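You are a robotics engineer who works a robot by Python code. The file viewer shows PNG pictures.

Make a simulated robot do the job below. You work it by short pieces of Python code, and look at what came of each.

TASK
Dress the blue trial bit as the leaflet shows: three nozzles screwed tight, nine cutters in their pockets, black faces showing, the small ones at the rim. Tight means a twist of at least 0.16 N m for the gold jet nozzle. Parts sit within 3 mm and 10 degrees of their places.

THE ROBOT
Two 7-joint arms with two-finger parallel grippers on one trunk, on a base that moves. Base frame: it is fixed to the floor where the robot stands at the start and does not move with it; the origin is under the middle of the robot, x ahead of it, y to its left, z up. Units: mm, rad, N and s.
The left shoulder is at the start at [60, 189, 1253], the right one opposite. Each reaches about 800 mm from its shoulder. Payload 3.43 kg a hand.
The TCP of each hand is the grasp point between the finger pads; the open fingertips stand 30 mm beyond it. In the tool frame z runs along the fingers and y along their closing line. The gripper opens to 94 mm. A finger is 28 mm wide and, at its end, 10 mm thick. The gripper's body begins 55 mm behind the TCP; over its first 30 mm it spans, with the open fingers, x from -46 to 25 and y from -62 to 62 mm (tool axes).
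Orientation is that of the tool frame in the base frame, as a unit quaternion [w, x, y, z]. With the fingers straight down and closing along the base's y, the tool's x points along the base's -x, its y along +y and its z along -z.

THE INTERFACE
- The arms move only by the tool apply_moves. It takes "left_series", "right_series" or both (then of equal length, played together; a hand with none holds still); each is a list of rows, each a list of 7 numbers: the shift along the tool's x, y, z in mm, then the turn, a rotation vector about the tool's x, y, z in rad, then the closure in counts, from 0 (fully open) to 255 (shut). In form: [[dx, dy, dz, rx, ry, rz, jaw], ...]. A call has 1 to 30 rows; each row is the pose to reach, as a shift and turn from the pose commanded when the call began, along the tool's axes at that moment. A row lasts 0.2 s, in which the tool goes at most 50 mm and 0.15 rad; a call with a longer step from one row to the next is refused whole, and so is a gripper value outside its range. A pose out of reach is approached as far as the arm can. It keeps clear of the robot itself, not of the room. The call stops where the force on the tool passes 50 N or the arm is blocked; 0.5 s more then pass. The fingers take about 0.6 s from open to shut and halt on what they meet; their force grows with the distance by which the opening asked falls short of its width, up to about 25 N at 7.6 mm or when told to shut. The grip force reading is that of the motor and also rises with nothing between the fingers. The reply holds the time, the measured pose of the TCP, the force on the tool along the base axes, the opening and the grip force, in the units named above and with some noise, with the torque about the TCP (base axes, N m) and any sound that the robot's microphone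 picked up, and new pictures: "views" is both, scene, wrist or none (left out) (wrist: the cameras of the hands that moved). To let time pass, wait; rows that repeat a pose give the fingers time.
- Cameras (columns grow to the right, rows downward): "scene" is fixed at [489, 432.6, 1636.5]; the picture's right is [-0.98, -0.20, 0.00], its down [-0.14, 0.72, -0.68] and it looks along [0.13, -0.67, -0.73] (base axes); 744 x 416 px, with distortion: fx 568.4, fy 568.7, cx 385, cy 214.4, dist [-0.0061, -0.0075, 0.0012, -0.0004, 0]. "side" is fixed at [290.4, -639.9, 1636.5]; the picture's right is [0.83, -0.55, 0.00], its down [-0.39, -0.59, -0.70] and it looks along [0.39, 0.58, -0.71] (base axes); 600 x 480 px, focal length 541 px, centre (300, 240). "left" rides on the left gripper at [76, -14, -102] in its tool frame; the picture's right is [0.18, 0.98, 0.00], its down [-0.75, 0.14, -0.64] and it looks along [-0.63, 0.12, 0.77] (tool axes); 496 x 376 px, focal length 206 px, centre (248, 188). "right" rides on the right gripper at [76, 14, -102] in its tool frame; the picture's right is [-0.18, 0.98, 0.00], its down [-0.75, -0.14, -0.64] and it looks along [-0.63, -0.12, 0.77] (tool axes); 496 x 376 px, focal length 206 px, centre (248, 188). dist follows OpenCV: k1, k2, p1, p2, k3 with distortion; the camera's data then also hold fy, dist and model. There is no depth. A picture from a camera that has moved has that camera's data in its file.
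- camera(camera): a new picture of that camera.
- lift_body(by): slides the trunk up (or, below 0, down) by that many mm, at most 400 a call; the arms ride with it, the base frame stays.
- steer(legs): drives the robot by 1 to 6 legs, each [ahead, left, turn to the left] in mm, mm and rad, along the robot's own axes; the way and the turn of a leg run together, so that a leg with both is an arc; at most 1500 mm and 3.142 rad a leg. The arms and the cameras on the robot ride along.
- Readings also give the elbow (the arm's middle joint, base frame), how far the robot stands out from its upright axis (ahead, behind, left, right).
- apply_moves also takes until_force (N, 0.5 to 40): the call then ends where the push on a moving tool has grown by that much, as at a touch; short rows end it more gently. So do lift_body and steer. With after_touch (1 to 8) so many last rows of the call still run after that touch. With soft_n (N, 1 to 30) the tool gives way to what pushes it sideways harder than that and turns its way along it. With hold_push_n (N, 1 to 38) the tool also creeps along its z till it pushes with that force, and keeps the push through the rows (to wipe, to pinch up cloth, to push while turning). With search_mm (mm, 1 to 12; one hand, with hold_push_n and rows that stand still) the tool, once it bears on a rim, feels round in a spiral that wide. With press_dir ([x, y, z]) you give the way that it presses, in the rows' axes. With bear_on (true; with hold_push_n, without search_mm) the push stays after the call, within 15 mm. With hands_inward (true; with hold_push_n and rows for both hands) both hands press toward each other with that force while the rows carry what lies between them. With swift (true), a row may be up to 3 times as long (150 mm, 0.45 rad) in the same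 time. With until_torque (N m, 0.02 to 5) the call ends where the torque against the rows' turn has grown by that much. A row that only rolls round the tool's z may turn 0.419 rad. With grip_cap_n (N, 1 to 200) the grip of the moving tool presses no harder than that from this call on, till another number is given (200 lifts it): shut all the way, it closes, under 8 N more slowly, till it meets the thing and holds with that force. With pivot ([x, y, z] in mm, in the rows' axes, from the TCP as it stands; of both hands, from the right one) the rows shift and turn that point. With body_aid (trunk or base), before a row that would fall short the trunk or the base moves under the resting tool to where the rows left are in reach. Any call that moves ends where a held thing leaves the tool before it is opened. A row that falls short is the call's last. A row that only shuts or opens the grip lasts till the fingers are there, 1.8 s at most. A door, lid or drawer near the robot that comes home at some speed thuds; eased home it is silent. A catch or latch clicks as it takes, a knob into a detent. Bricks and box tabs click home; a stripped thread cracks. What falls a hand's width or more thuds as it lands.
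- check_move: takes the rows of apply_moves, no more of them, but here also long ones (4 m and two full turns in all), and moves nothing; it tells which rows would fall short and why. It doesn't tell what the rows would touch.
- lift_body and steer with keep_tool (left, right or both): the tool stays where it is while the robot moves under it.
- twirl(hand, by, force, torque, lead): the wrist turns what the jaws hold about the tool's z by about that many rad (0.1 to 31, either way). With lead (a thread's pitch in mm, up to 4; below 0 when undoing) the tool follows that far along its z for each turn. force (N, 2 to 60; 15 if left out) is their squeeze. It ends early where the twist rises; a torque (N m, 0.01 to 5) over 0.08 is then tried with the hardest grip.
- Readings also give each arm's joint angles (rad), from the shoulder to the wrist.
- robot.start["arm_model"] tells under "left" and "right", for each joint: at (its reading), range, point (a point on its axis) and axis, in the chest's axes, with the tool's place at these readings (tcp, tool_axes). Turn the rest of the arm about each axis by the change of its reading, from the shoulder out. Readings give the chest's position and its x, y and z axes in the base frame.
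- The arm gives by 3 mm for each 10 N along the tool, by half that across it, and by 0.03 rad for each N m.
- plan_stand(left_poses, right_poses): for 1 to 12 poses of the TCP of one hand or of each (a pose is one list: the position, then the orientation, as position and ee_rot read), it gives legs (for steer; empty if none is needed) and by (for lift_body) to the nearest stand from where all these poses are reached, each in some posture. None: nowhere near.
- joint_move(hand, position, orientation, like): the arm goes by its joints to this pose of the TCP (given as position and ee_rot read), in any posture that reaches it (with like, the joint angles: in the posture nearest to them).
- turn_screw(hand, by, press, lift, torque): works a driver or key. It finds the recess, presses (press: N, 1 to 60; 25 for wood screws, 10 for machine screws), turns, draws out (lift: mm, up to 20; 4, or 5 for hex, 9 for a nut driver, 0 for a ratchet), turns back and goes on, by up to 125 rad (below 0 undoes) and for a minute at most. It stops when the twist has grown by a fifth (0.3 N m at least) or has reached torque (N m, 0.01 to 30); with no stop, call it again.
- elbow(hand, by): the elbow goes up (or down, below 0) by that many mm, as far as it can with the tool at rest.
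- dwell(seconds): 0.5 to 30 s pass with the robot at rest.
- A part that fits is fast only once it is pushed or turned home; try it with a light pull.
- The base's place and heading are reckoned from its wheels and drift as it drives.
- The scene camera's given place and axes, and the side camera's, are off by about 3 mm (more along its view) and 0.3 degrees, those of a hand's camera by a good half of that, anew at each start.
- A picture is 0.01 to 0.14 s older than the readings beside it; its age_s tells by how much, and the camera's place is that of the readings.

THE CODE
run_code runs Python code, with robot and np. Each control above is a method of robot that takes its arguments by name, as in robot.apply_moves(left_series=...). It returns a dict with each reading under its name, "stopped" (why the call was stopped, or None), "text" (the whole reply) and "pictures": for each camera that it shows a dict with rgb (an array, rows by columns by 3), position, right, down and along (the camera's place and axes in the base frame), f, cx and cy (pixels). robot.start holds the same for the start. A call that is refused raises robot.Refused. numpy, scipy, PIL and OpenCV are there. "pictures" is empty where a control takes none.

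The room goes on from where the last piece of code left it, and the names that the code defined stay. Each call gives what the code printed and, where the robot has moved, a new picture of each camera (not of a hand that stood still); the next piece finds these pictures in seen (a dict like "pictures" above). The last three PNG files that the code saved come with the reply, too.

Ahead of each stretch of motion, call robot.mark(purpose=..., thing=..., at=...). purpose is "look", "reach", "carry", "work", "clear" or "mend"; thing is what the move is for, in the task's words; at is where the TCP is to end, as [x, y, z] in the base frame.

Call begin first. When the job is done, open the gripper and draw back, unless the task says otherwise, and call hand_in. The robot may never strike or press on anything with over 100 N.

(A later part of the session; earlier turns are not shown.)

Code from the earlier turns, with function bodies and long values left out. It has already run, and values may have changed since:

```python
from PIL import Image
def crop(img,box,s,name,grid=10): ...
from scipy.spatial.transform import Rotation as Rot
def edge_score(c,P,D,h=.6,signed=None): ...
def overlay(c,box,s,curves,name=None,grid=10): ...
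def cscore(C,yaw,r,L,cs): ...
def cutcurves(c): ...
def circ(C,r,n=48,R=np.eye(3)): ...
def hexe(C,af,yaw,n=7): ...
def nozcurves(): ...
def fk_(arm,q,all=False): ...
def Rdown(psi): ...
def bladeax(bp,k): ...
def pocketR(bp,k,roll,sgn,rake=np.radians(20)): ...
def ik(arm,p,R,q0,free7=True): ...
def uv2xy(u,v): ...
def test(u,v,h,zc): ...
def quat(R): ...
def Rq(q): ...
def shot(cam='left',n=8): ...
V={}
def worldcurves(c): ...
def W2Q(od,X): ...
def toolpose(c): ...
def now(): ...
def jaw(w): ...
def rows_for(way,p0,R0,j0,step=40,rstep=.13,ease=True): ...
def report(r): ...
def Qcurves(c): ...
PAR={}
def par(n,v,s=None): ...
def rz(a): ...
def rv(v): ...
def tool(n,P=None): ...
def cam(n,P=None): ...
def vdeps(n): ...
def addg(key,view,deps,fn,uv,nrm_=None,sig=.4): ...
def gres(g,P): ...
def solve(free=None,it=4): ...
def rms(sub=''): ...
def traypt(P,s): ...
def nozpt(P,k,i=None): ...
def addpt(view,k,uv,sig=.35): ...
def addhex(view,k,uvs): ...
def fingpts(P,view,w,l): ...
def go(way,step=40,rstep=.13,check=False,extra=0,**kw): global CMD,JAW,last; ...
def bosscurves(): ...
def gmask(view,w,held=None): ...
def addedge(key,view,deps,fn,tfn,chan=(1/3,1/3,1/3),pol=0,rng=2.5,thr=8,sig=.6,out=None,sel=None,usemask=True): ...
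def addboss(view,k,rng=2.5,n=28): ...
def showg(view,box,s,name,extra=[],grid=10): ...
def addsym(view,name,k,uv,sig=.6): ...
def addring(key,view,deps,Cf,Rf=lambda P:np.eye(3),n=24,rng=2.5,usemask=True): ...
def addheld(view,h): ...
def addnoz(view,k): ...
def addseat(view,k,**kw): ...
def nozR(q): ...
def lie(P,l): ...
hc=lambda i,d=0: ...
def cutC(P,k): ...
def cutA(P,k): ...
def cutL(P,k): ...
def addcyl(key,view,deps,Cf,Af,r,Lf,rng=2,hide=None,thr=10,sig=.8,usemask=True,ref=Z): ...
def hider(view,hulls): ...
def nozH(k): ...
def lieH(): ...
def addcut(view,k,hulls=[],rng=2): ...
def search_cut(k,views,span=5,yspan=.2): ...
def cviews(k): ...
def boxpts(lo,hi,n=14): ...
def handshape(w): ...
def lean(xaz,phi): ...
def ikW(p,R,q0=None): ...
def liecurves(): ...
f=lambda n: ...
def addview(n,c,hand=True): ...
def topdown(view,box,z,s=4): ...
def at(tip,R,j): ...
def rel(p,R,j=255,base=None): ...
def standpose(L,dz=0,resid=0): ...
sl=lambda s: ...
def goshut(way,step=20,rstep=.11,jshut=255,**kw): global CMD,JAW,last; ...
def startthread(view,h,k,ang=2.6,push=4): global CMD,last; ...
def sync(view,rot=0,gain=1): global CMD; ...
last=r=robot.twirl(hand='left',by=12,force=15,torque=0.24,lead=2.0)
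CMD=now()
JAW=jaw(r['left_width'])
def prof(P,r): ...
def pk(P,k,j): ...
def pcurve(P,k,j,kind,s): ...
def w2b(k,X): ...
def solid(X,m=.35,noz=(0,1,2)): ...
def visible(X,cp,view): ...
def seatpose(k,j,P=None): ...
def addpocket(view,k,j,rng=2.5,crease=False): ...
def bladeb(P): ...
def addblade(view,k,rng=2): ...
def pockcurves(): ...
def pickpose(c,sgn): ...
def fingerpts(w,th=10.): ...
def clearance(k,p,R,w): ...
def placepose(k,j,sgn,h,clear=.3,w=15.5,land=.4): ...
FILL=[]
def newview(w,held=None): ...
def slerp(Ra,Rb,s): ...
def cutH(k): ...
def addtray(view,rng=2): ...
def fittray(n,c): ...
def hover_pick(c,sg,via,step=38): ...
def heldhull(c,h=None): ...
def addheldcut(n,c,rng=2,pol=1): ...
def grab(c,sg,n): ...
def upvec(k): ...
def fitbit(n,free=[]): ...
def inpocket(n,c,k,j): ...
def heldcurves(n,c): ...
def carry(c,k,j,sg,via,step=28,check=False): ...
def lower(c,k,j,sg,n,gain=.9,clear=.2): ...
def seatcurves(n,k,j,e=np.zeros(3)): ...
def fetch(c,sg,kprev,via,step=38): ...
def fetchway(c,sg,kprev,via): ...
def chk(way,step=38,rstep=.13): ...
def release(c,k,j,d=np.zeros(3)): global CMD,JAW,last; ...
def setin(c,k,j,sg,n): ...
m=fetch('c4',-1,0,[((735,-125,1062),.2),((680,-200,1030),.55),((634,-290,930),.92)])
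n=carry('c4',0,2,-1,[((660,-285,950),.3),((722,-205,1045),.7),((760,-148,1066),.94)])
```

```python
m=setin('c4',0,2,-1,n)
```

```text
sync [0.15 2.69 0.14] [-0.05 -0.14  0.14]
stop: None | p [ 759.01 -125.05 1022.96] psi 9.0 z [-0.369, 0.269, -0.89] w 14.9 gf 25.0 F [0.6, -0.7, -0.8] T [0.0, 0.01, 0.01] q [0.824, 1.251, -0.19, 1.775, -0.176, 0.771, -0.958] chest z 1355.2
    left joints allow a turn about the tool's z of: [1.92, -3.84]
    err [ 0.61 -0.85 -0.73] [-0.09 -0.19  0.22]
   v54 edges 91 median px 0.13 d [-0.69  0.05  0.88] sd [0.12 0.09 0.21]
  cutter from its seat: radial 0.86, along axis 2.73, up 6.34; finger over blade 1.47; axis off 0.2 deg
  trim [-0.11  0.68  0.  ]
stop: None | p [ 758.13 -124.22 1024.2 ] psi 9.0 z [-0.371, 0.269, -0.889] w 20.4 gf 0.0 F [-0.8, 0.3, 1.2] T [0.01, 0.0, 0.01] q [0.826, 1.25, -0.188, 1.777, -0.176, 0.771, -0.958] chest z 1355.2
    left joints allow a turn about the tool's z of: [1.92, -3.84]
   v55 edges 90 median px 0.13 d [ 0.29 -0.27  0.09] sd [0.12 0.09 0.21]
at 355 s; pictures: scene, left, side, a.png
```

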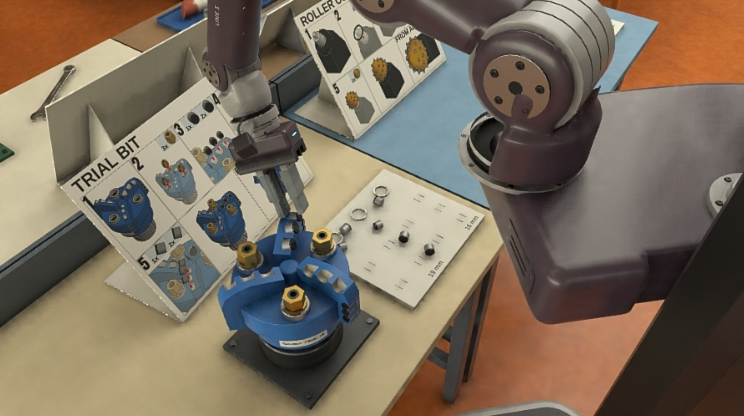

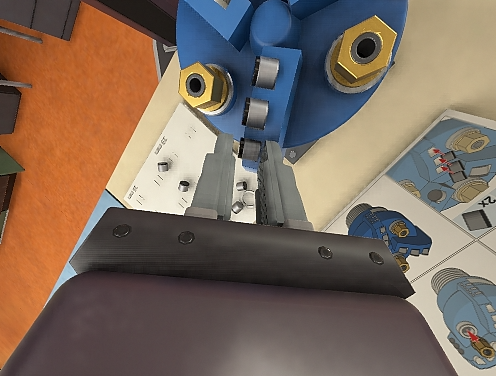

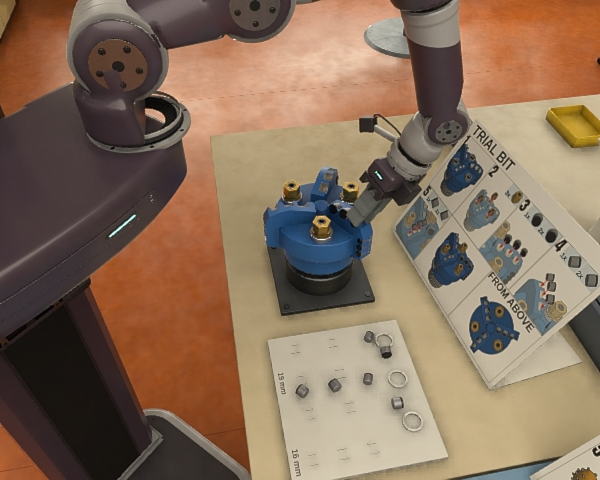

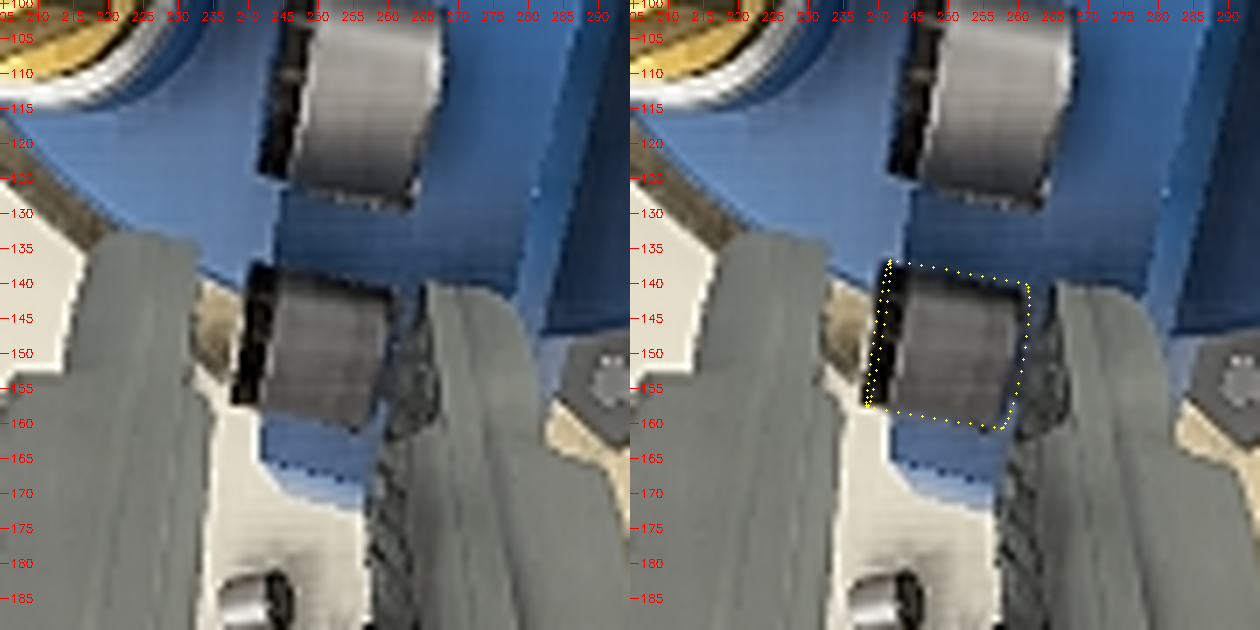

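```python
sync(m,0,.5); m=fetch('c8',-1,0,[((752,-185,1045),.35),((728,-250,975),.85)])
```

```text
sync [ 0.12 -0.97  0.6 ] [-0.07 -0.04  0.13]
every row is in reach
stop: None | p [ 718.13 -268.1   859.21] psi 67.4 z [-0.004, -0.001, -1.0] w 26.0 gf 0.1 F [-0.7, 0.0, -0.1] T [-0.05, 0.0, -0.01] q [0.487, 1.56, -0.054, 1.597, 0.084, 0.04, 0.22] chest z 1356.0
    left joints allow a turn about the tool's z of: [3.491, -2.793]
    err [-0.76 -1.88  0.05] [-0.07  0.23  0.11]
   v56 d [0.74 1.1  0.57] sd [0.12 0.11 0.17] c8 [ 718.89 -266.21   -1.97]
v56.c8:0.47
  sync [-0.03 -0.78  0.62] [-0.12  0.27  0.04]
stop: None | p [ 718.19 -265.3   834.4 ] psi 66.9 z [0.003, 0.002, -1.0] w 15.1 gf 24.9 F [0.0, 0.4, 1.6] T [0.02, 0.0, 0.01] q [0.485, 1.641, -0.056, 1.51, -0.077, 0.044, 0.372] chest z 1356.0
    left joints allow a turn about the tool's z of: [3.491, -2.793]
  from the tray [-0.02 -0.41 33.63] sd [0.09 0.1  0.15]
  in hand [-0.06 -0.   33.65] width 15.1
at 360 s; pictures: scene, left, side, b.png, a.png
```

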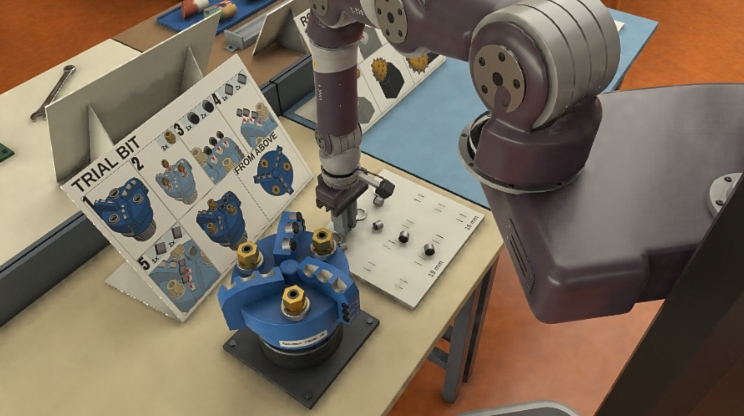

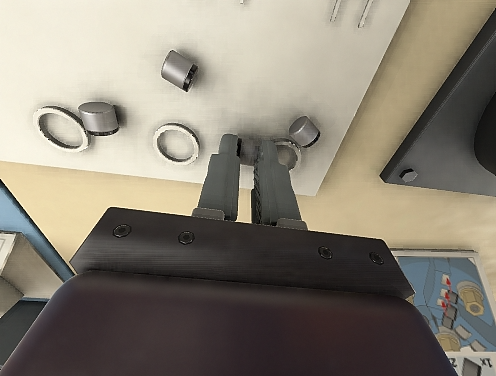

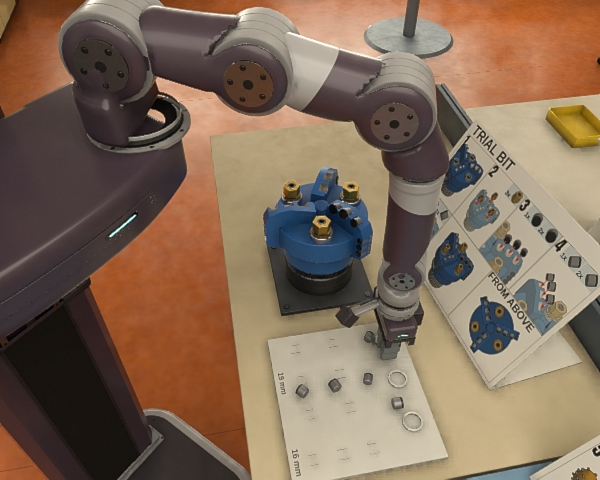

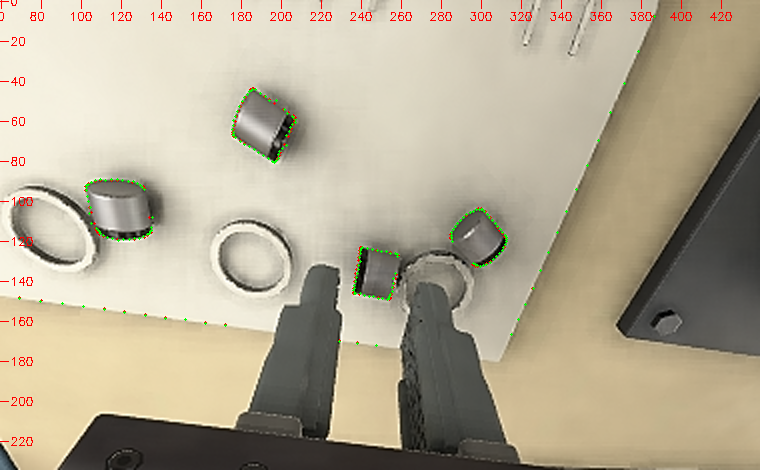

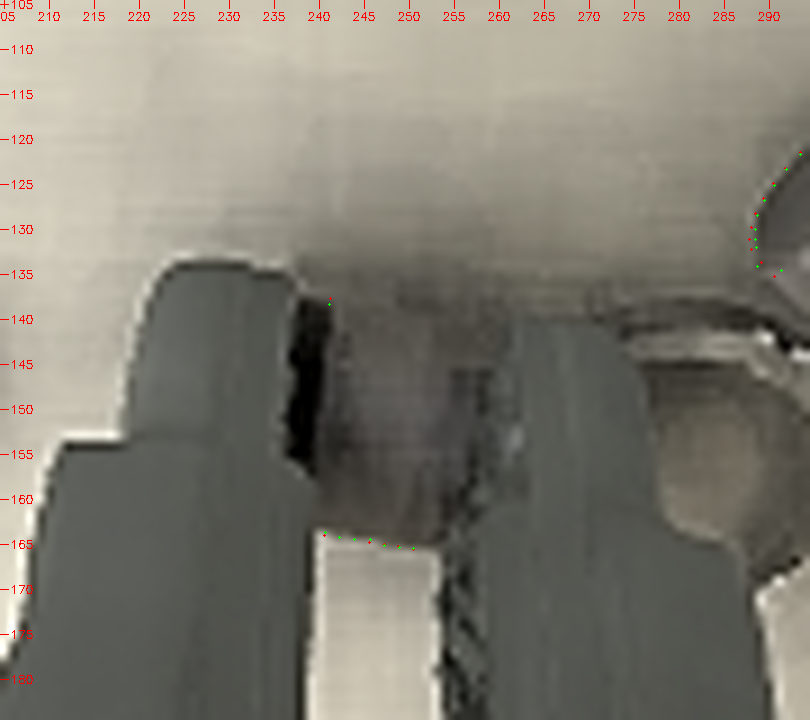

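```python
n=carry('c8',1,0,-1,[((716,-255,970),.12),((712,-195,1058),.4),((715,-120,1075),.65),((725,-30,1075),.93)])
```

```text
every row is in reach
stop: None | p [ 734.53    3.2  1036.23] psi 129.0 z [0.4, -0.106, -0.911] w 15.0 gf 24.9 F [-0.1, -0.3, -0.3] T [-0.03, 0.01, -0.01] q [1.436, 0.628, 0.677, 2.093, -0.333, -0.663, 0.778] chest z 1356.7
    left joints allow a turn about the tool's z of: [4.189, -2.269]
    err [-0.46  0.72 -0.77] [ 0.02 -0.13  0.16]
   v58 edges 210 median px 0.12 d [ 0.03 -0.74  0.05] sd [0.07 0.08 0.1 ]
  in hand [-0.06 -0.   33.65] -> [-0.03 -0.   33.64]
  cutter from its seat: radial -0.24, along axis 1.81, up 21.61; finger over blade 16.71; axis off 0.2 deg
at 365 s; pictures: scene, left, side, a.png
```

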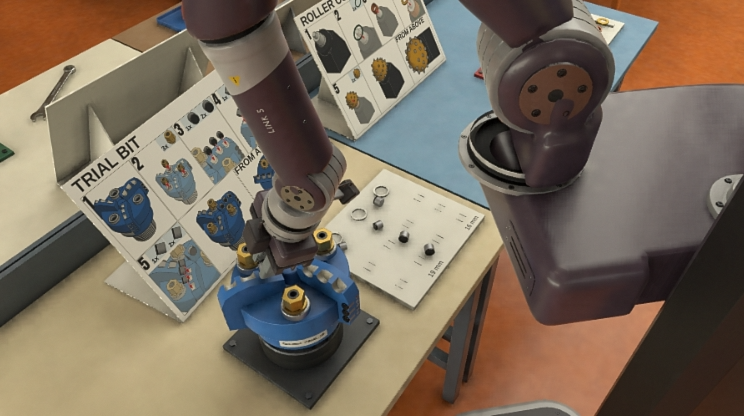

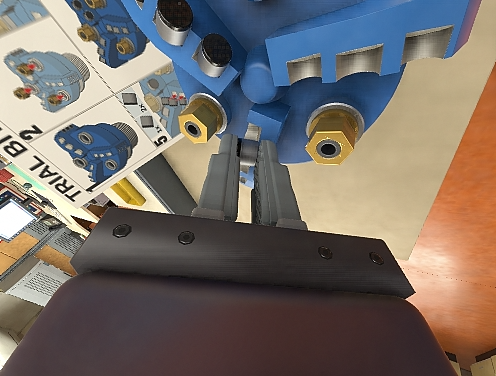

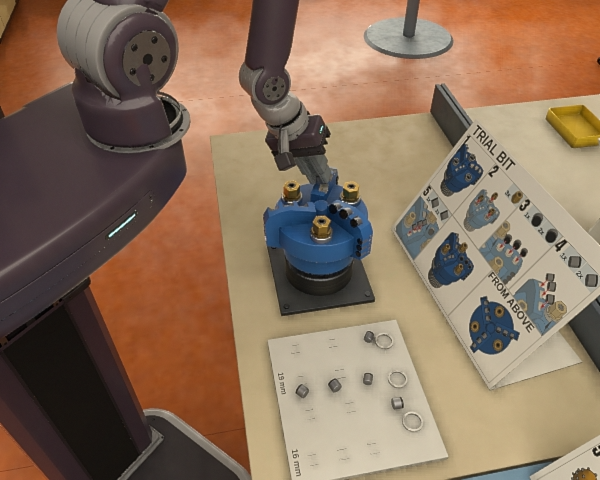

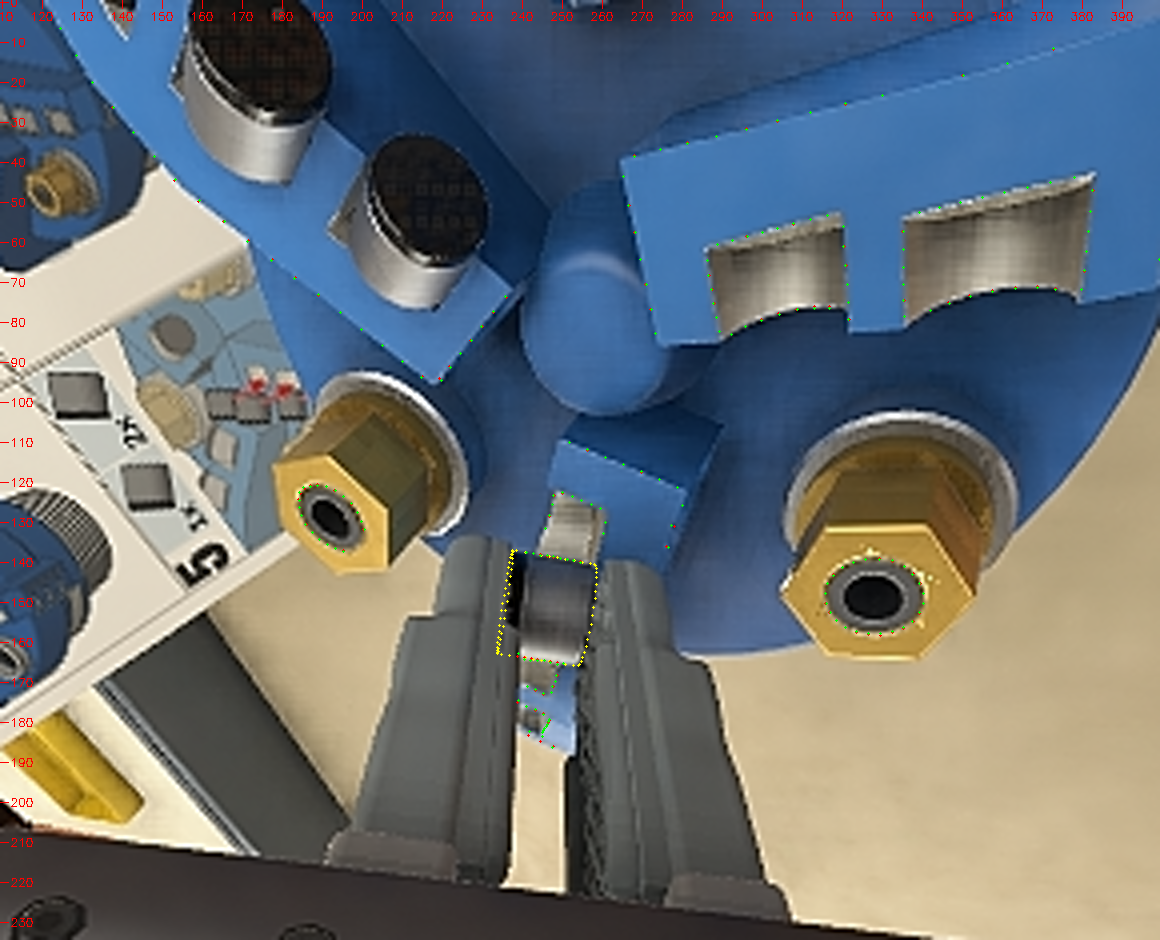

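```python
def sync(view,rot=0,gain=1):
    global CMD
    p,R=tool(view); e=Rot.from_matrix(R@CMD[1].T).as_rotvec(); d=p-CMD[0]; print('  sync',d,np.degrees(e))
    d=np.sign(d)*np.maximum(abs(d)-np.minimum(abs(d)*.5,.5),0) if gain==.9 else d*gain
    CMD=(CMD[0]+d,rv(e*rot*.6)@CMD[1])
m=setin('c8',1,0,-1,n)
```

```text
sync [-0.44 -0.02 -0.72] [ 0.05 -0.18  0.24]
stop: None | p [ 737.99   -1.8  1021.4 ] psi 129.0 z [0.4, -0.107, -0.91] w 15.0 gf 25.1 F [-0.2, 0.6, -0.6] T [0.01, 0.02, 0.0] q [1.415, 0.679, 0.689, 2.044, -0.316, -0.679, 0.78] chest z 1356.7
    left joints allow a turn about the tool's z of: [4.189, -2.269]
    err [-0.59  0.13 -0.34] [-0.05 -0.15  0.23]
   v59 edges 198 median px 0.12 d [0.36 0.57 0.27] sd [0.05 0.07 0.09]
  cutter from its seat: radial 0.39, along axis 1.77, up 6.08; finger over blade 0.89; axis off 0.2 deg
  trim [0. 0. 0.]
stop: None | p [ 737.82   -0.26 1020.67] psi 128.8 z [0.397, -0.11, -0.911] w 21.0 gf 0.1 F [-1.1, -1.3, 1.1] T [-0.05, 0.03, -0.03] q [1.417, 0.679, 0.688, 2.046, -0.323, -0.674, 0.78] chest z 1356.7
    left joints allow a turn about the tool's z of: [4.189, -2.269]
   v60 edges 206 median px 0.12 d [ 0.01 -1.16  1.44] sd [0.05 0.07 0.08]
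at 367 s; pictures: scene, left, side, a.png
```

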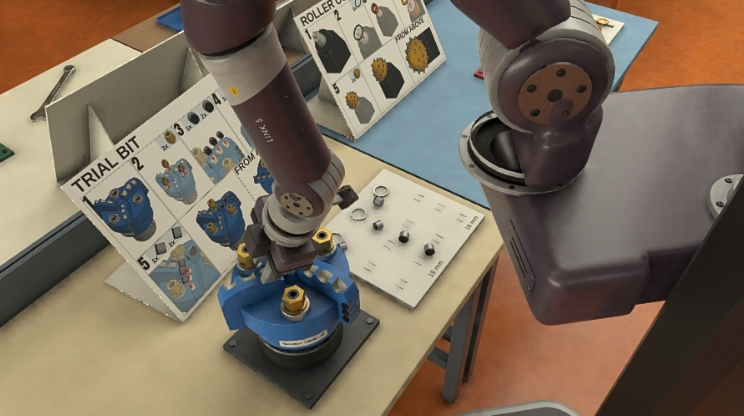

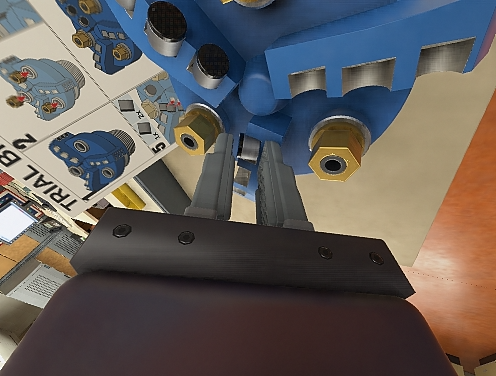

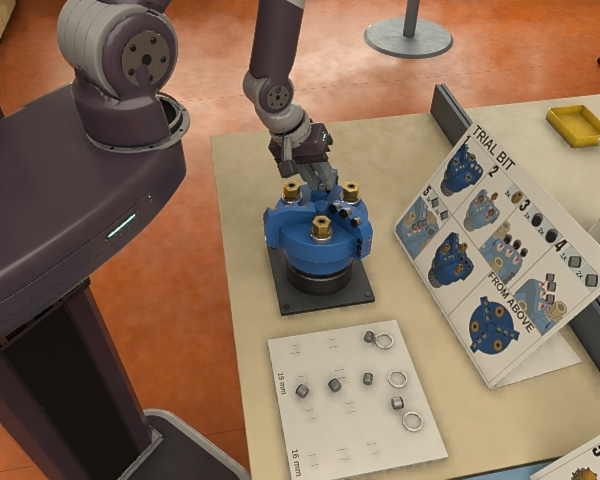

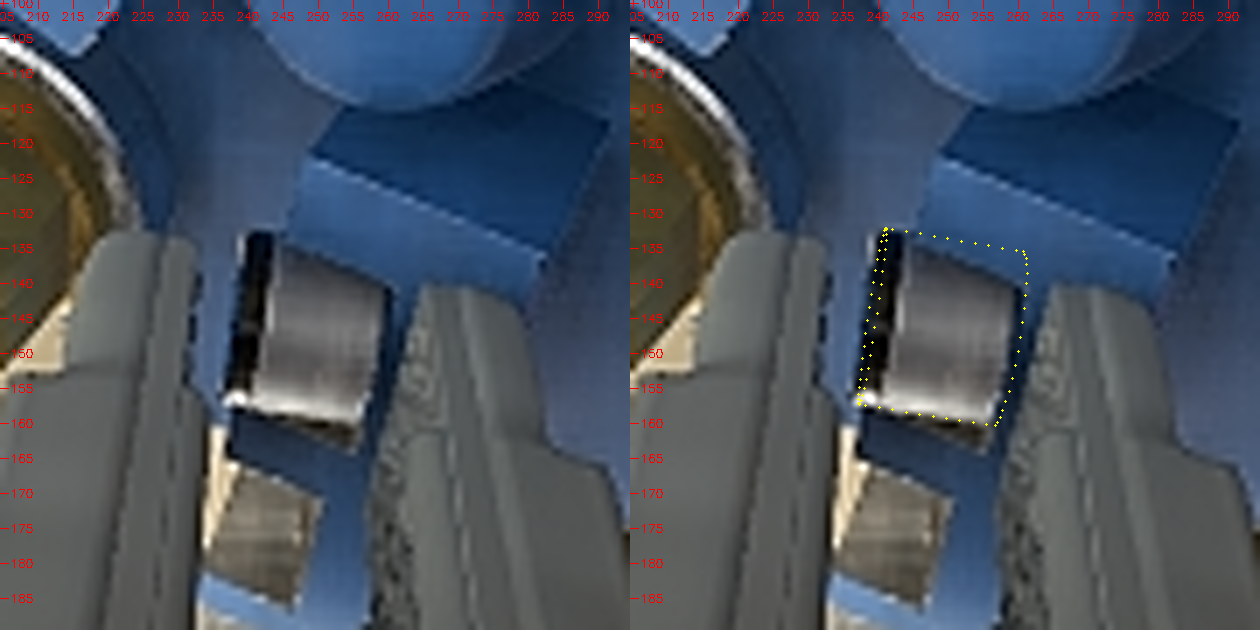

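```python
m=fetch('c7',-1,1,[((712,-50,1062),.25),((695,-170,1048),.7),((676,-310,940),1)])
```

```text
left hand would fall short: row 11, 12, 13, 14 (row 11: the arm can't take that pose from this posture; short by 31.0 mm and 0.017 rad; another posture of the arm reaches the last pose; with body_aid the robot looks for a place from which the rows are in reach)
at 367 s; pictures: scene, side
```

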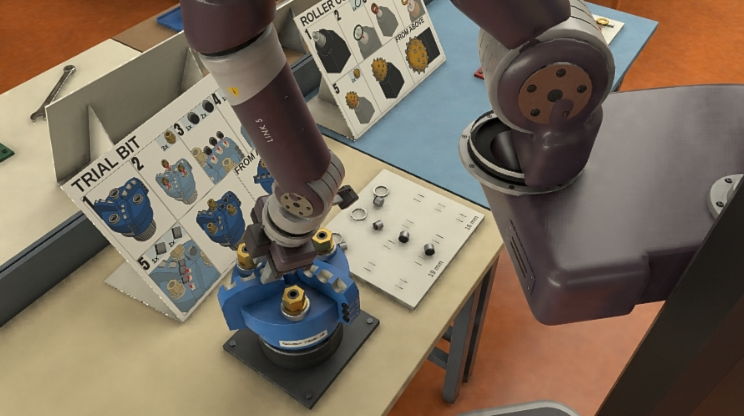

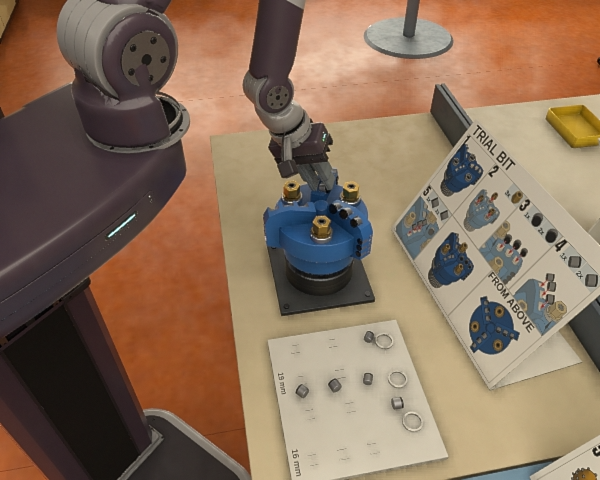

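```python
def pickvia(c,sg,kprev,pts,profiles):
    p,R=pickpose(c,sg)
    for s in profiles:
        via=list(zip(pts,s)); t=chk(fetchway(c,sg,kprev,via)+[(p,R,JAW)]); print(s,t[:110])
        if 'every row' in t: return via
via=pickvia('c7',-1,1,[(712,-50,1062),(695,-170,1048),(676,-310,940)],[(.5,1,1),(.8,1,1),(1,1,1),(.1,.4,.8)])
if via: m=fetch('c7',-1,1,via)
```

```text
(0.5, 1, 1) every row is in reach
every row is in reach
stop: None | p [ 673.84 -355.5   859.73] psi 157.8 z [-0.001, -0.003, -1.0] w 26.2 gf 0.0 F [0.8, -0.5, 0.5] T [-0.03, -0.03, -0.02] q [0.244, 1.646, -0.176, 1.504, 0.003, 0.164, 2.121] chest z 1356.9
    left joints allow a turn about the tool's z of: [5.061, -0.873]
    err [ 0.69 -0.27  0.57] [-0.2   0.03  0.09]
   v61 d [ 1.38 -0.21 -1.  ] sd [0.15 0.19 0.25] c7 [ 673.02 -355.13   -0.39]
v61.c7:0.47
  sync [ 2.07 -0.48 -0.44] [-0.13  0.08  0.19]
stop: None | p [ 672.51 -354.12  835.91] psi 157.5 z [0.004, 0.006, -1.0] w 15.1 gf 25.4 F [0.3, -0.2, 0.7] T [0.03, 0.05, -0.01] q [0.236, 1.721, -0.173, 1.419, -0.045, 0.175, 2.173] chest z 1356.9
    left joints allow a turn about the tool's z of: [5.061, -0.873]
  from the tray [ 0.3  -1.2  34.17] sd [0.17 0.25 0.22]
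  in hand [ 0.05 -0.   34.09] width 15.1
at 373 s; pictures: scene, left, side, b.png, a.png
```

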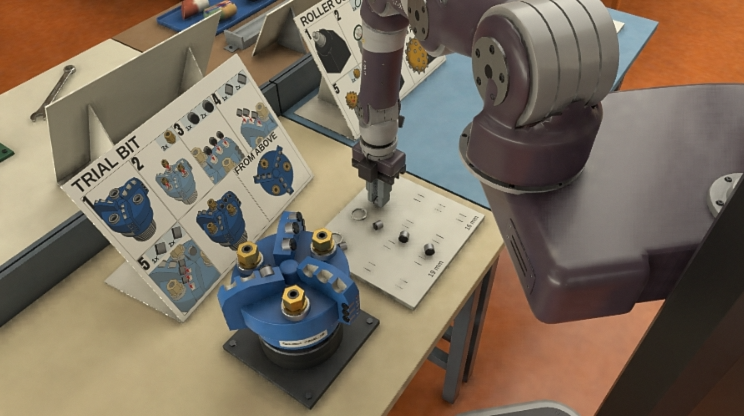

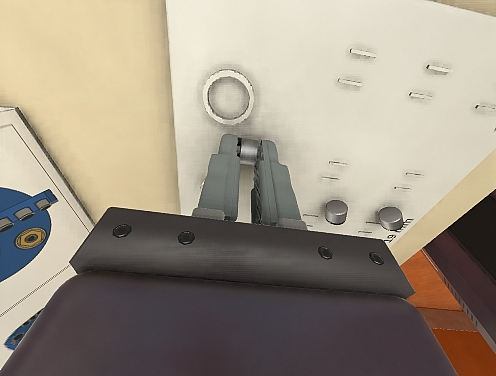

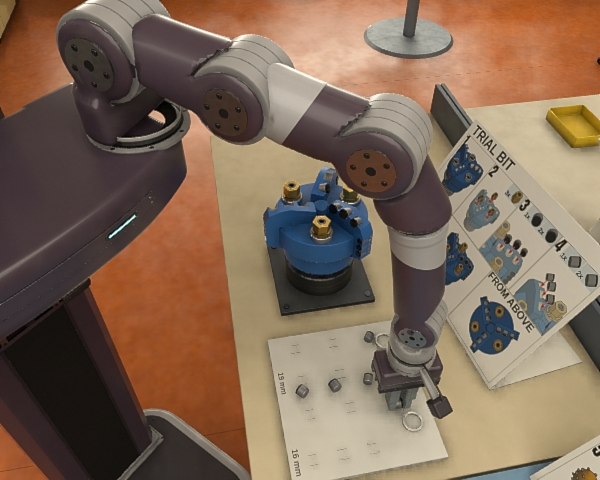

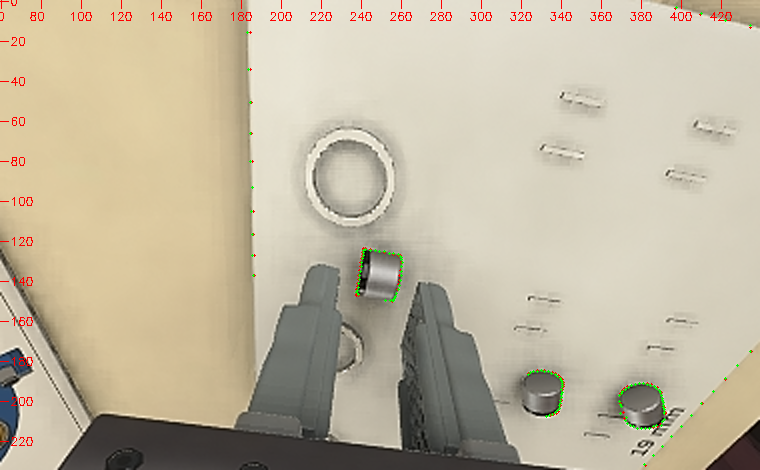

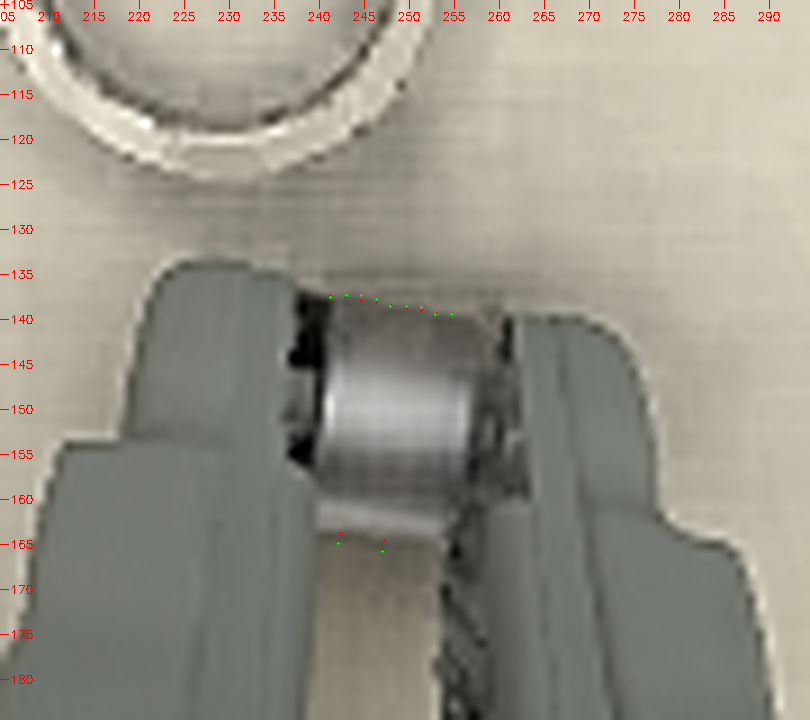

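```python
def carryvia(c,k,j,sg,pts,profiles):
    p2,R2,d=placepose(k,j,sg,PAR['h'+c]); u=upvec(k); p,R0=CMD
    for s in profiles:
        via=list(zip(pts,s)); way=[(p+[0,0,26],R0,255)]+[(np.array(q_,float),slerp(R0,R2,x),255) for q_,x in via]+[(p2+u*42,R2,255),(p2+u*17,R2,255),(p2,R2,255)]
        t=chk(way,28,.12); print(s,t[:110])
        if 'every row' in t: return via
via=carryvia('c7',1,1,-1,[(680,-315,950),(705,-200,1055),(722,-120,1078),(745,-5,1080)],[(.05,.3,.6,.95),(0,0,.3,.9),(.3,.7,1,1)])
if via: n=carry('c7',1,1,-1,via)
```

```text
(0.05, 0.3, 0.6, 0.95) every row is in reach
every row is in reach
stop: None | p [ 759.09   24.14 1044.57] psi 128.9 z [0.243, -0.245, -0.939] w 15.1 gf 24.6 F [0.3, -0.1, -0.1] T [0.02, 0.06, -0.02] q [1.553, 0.408, 0.923, 1.698, -1.464, -0.325, 1.796] chest z 1352.9
    left joints allow a turn about the tool's z of: [5.585, -1.571]
    err [-2.1  -0.07 -0.17] [-0.02 -0.04  0.04]
   v63 edges 130 median px 0.12 d [ 0.61 -0.32 -0.12] sd [0.1  0.1  0.19]
  in hand [ 0.05 -0.   34.09] -> [ 0.1   0.   34.23]
  cutter from its seat: radial -1.43, along axis 1.44, up 21.50; finger over blade 17.36; axis off 0.1 deg
at 378 s; pictures: scene, left, side, a.png
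```

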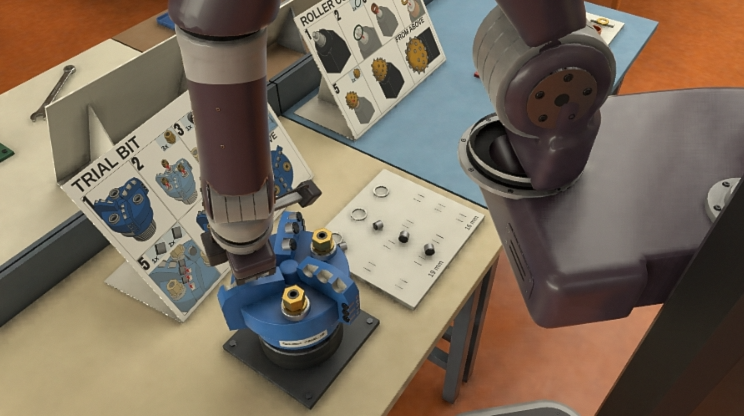

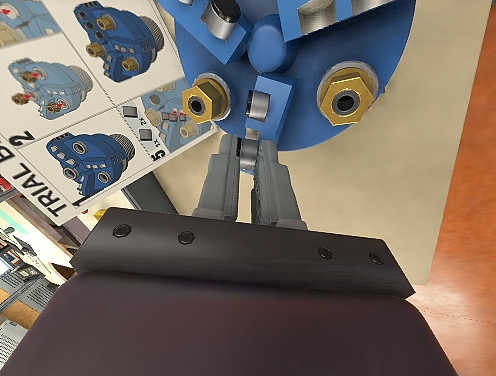

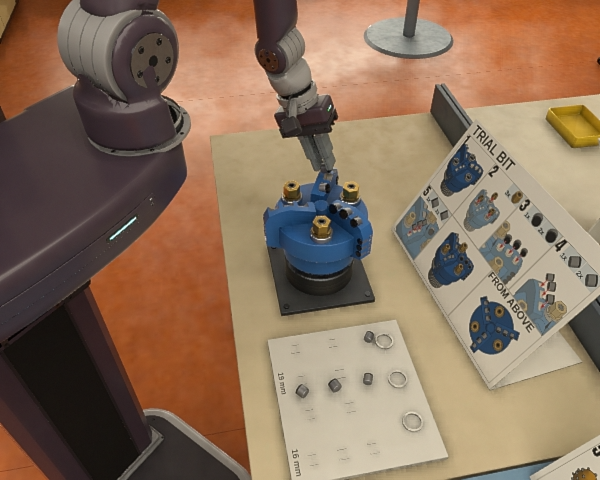

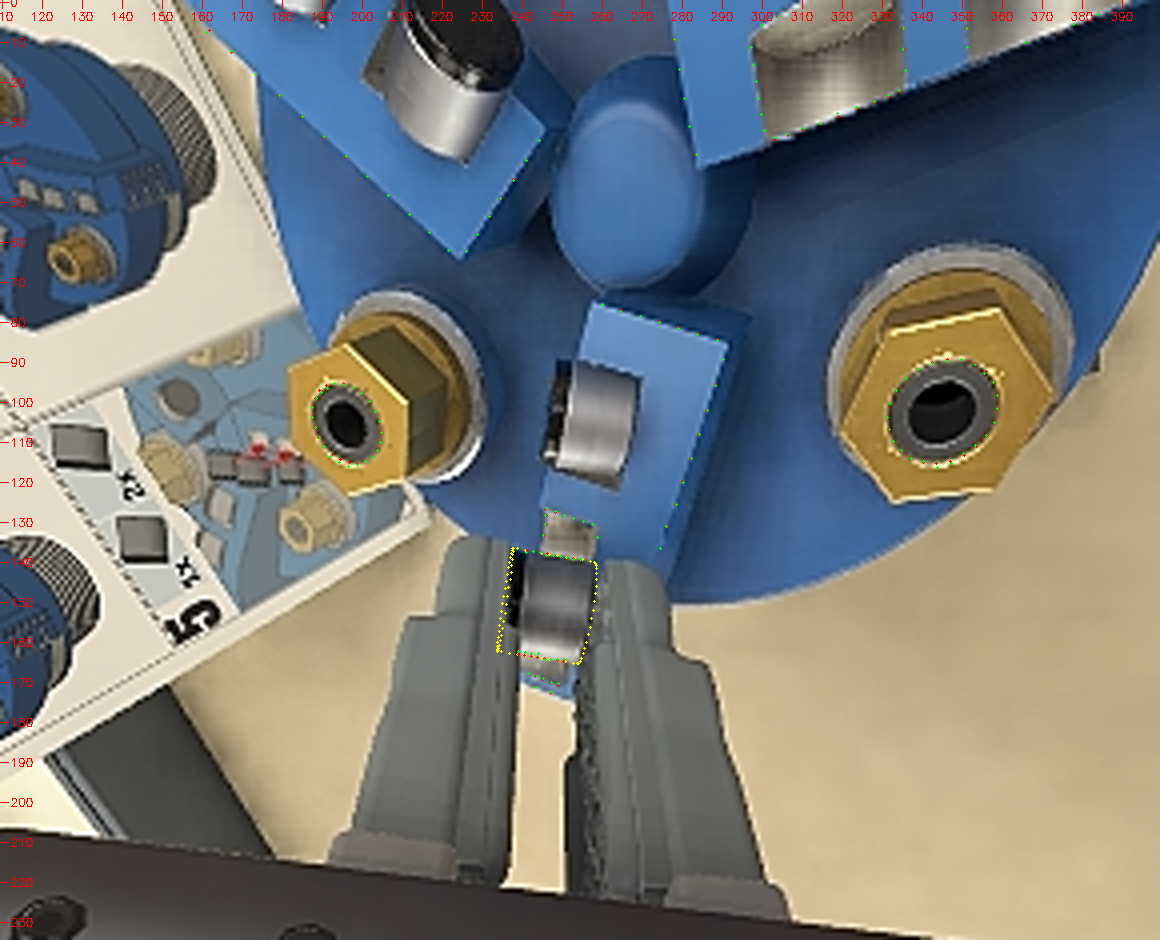

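```python
m=setin('c7',1,1,-1,n)
```

```text
sync [-1.49 -0.39 -0.29] [ 0.01 -0.06 -0.04]
stop: None | p [ 765.18   20.11 1029.77] psi 128.8 z [0.245, -0.246, -0.938] w 15.1 gf 24.3 F [-0.3, 0.1, -1.3] T [-0.01, 0.03, -0.05] q [1.536, 0.447, 0.949, 1.639, -1.426, -0.323, 1.775] chest z 1352.9
    left joints allow a turn about the tool's z of: [5.585, -1.571]
    err [0.42 0.27 0.31] [-0.08 -0.15  0.03]
   v64 edges 113 median px 0.12 d [-0.26  0.3   1.05] sd [0.09 0.09 0.17]
  cutter from its seat: radial 0.51, along axis 2.41, up 6.67; finger over blade 2.30; axis off 0.1 deg
  trim [0. 0. 0.]
stop: None | p [ 765.     20.19 1029.9 ] psi 128.9 z [0.244, -0.247, -0.938] w 21.1 gf 0.1 F [0.4, 1.0, -0.1] T [0.0, 0.0, -0.01] q [1.536, 0.447, 0.948, 1.641, -1.429, -0.323, 1.777] chest z 1352.9
    left joints allow a turn about the tool's z of: [5.585, -1.571]
   v65 edges 124 median px 0.12 d [-0.26  0.33  0.93] sd [0.08 0.09 0.15]
at 381 s; pictures: scene, left, side, a.png
```

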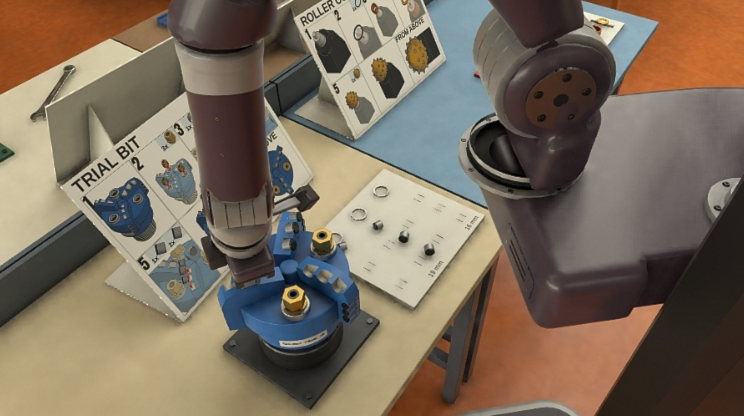

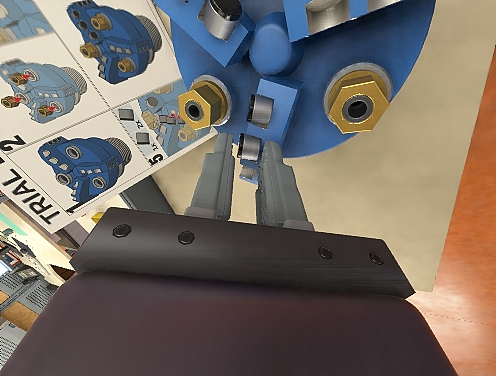

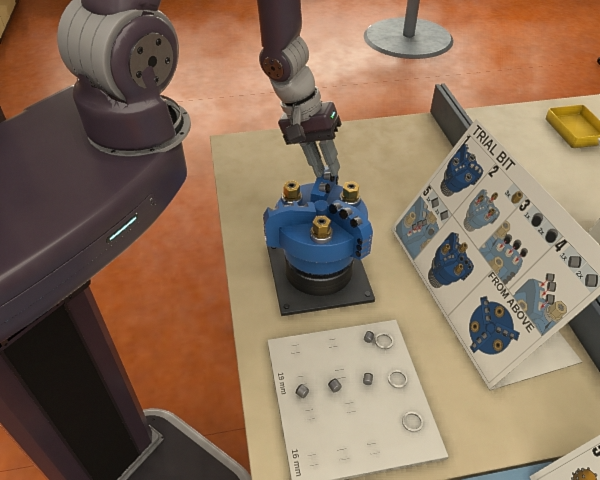

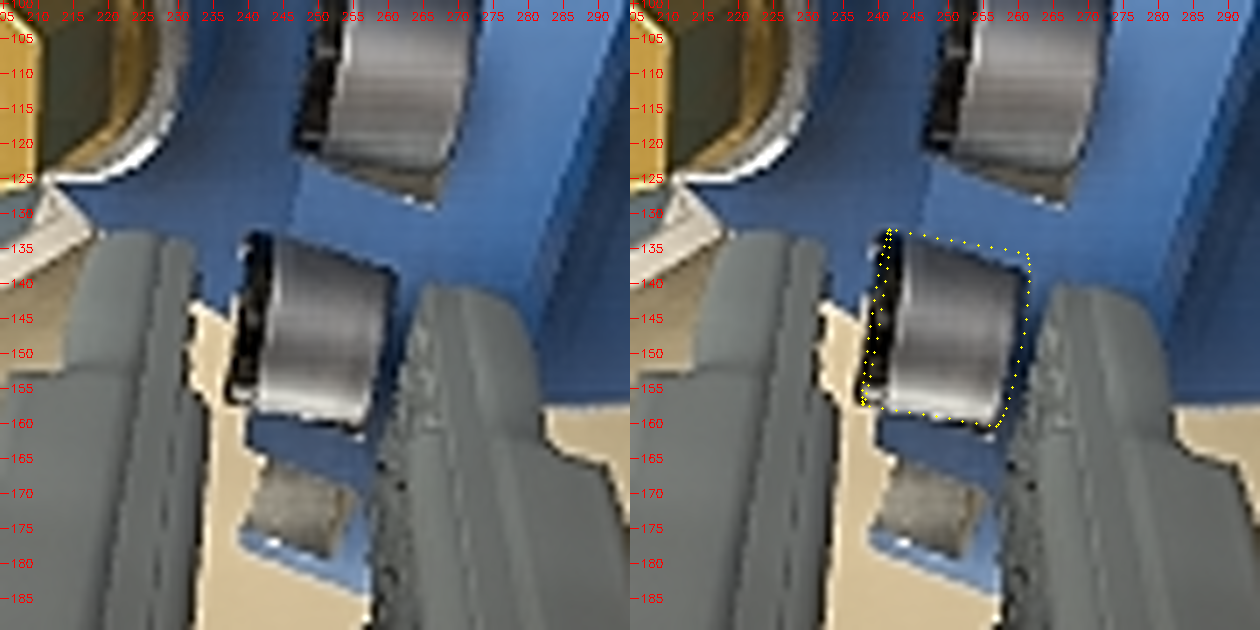

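```python
via=pickvia('c9',-1,1,[(735,-45,1064),(712,-200,1052),(711,-228,990)],[(.35,.95,1),(.6,1,1),(1,1,1)])
if via: m=fetch('c9',-1,1,via)
```

```text
(0.35, 0.95, 1) every row is in reach
every row is in reach
stop: None | p [ 713.48 -221.57  856.28] psi -148.0 z [0.004, 0.005, -1.0] w 25.2 gf 0.0 F [-0.2, -0.6, 0.1] T [0.0, -0.06, 0.0] q [0.574, 1.129, 0.792, 1.159, -0.084, 0.059, 2.822] chest z 1349.0
    left joints allow a turn about the tool's z of: [6.283, -2.967]
    err [0.26 1.28 0.11] [ 0.27 -0.21 -0.42]
   v66 d [-1.18 -0.1  -0.14] sd [0.14 0.14 0.23] c9 [ 713.18 -222.83    0.58]
v66.c9:0.39
  sync [-0.93  1.18 -0.03] [ 0.25 -0.17 -0.31]
stop: None | p [ 713.47 -222.64  832.07] psi -146.9 z [0.002, -0.002, -1.0] w 14.9 gf 25.3 F [-0.2, -0.2, 0.1] T [0.02, 0.0, 0.0] q [0.576, 1.236, 0.75, 1.093, 0.007, 0.061, 2.749] chest z 1349.0
    left joints allow a turn about the tool's z of: [6.283, -2.967]
  from the tray [ 0.52 -0.27 32.57] sd [0.15 0.14 0.23]
  in hand [ 0.27  0.   32.64] width 14.9
at 387 s; pictures: scene, left, side, b.png, a.png
```

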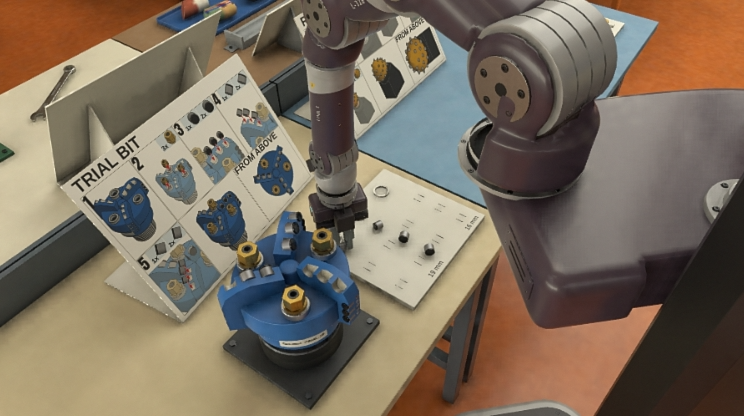

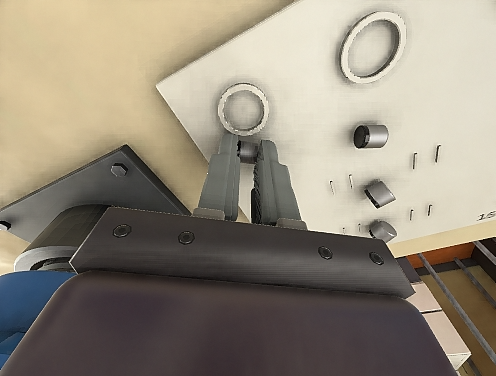

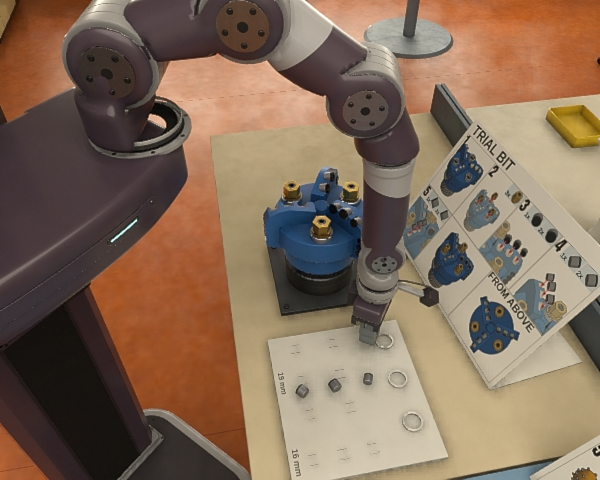

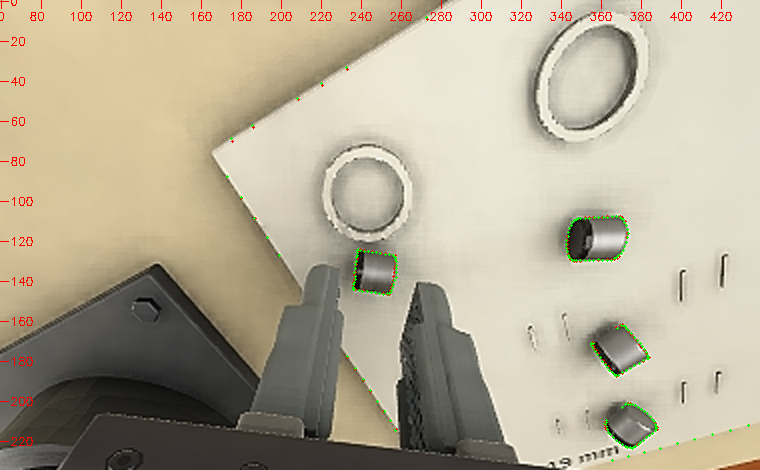

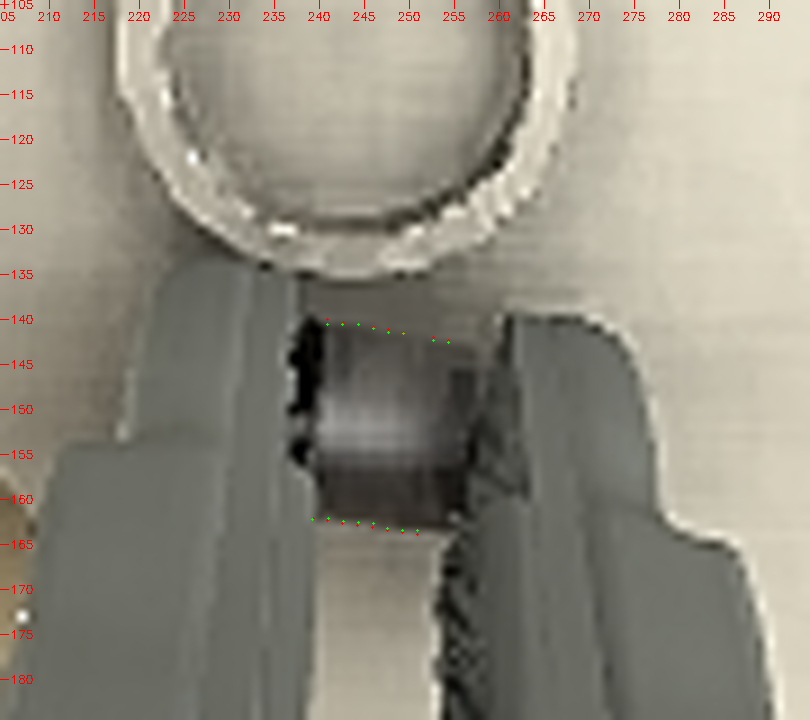

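```python
via=carryvia('c9',1,2,-1,[(712,-226,990),(716,-192,1058),(742,-100,1078),(784,22,1078)],[(0,.2,.55,.95),(0,.05,.3,.9),(0,.4,.9,1)])
if via: n=carry('c9',1,2,-1,via)
```

```text
(0, 0.2, 0.55, 0.95) every row is in reach
every row is in reach
stop: None | p [ 791.73   48.37 1039.01] psi 128.7 z [-0.046, -0.458, -0.888] w 14.8 gf 25.8 F [0.3, 0.4, 0.0] T [0.03, 0.02, 0.0] q [1.627, 0.545, 1.11, 0.97, 0.546, 0.855, -0.258] chest z 1351.4
    left joints allow a turn about the tool's z of: [2.793, -3.316]
    err [0.25 1.25 0.35] [-0.08 -0.29 -0.05]
   v68 edges 94 median px 0.14 d [ 0.56 -0.3   0.69] sd [0.13 0.13 0.25]
  in hand [ 0.27  0.   32.64] -> [ 0.27 -0.   32.6 ]
  cutter from its seat: radial 1.32, along axis 2.95, up 24.32; finger over blade 18.98; axis off 0.3 deg
at 393 s; pictures: scene, left, side, a.png
```

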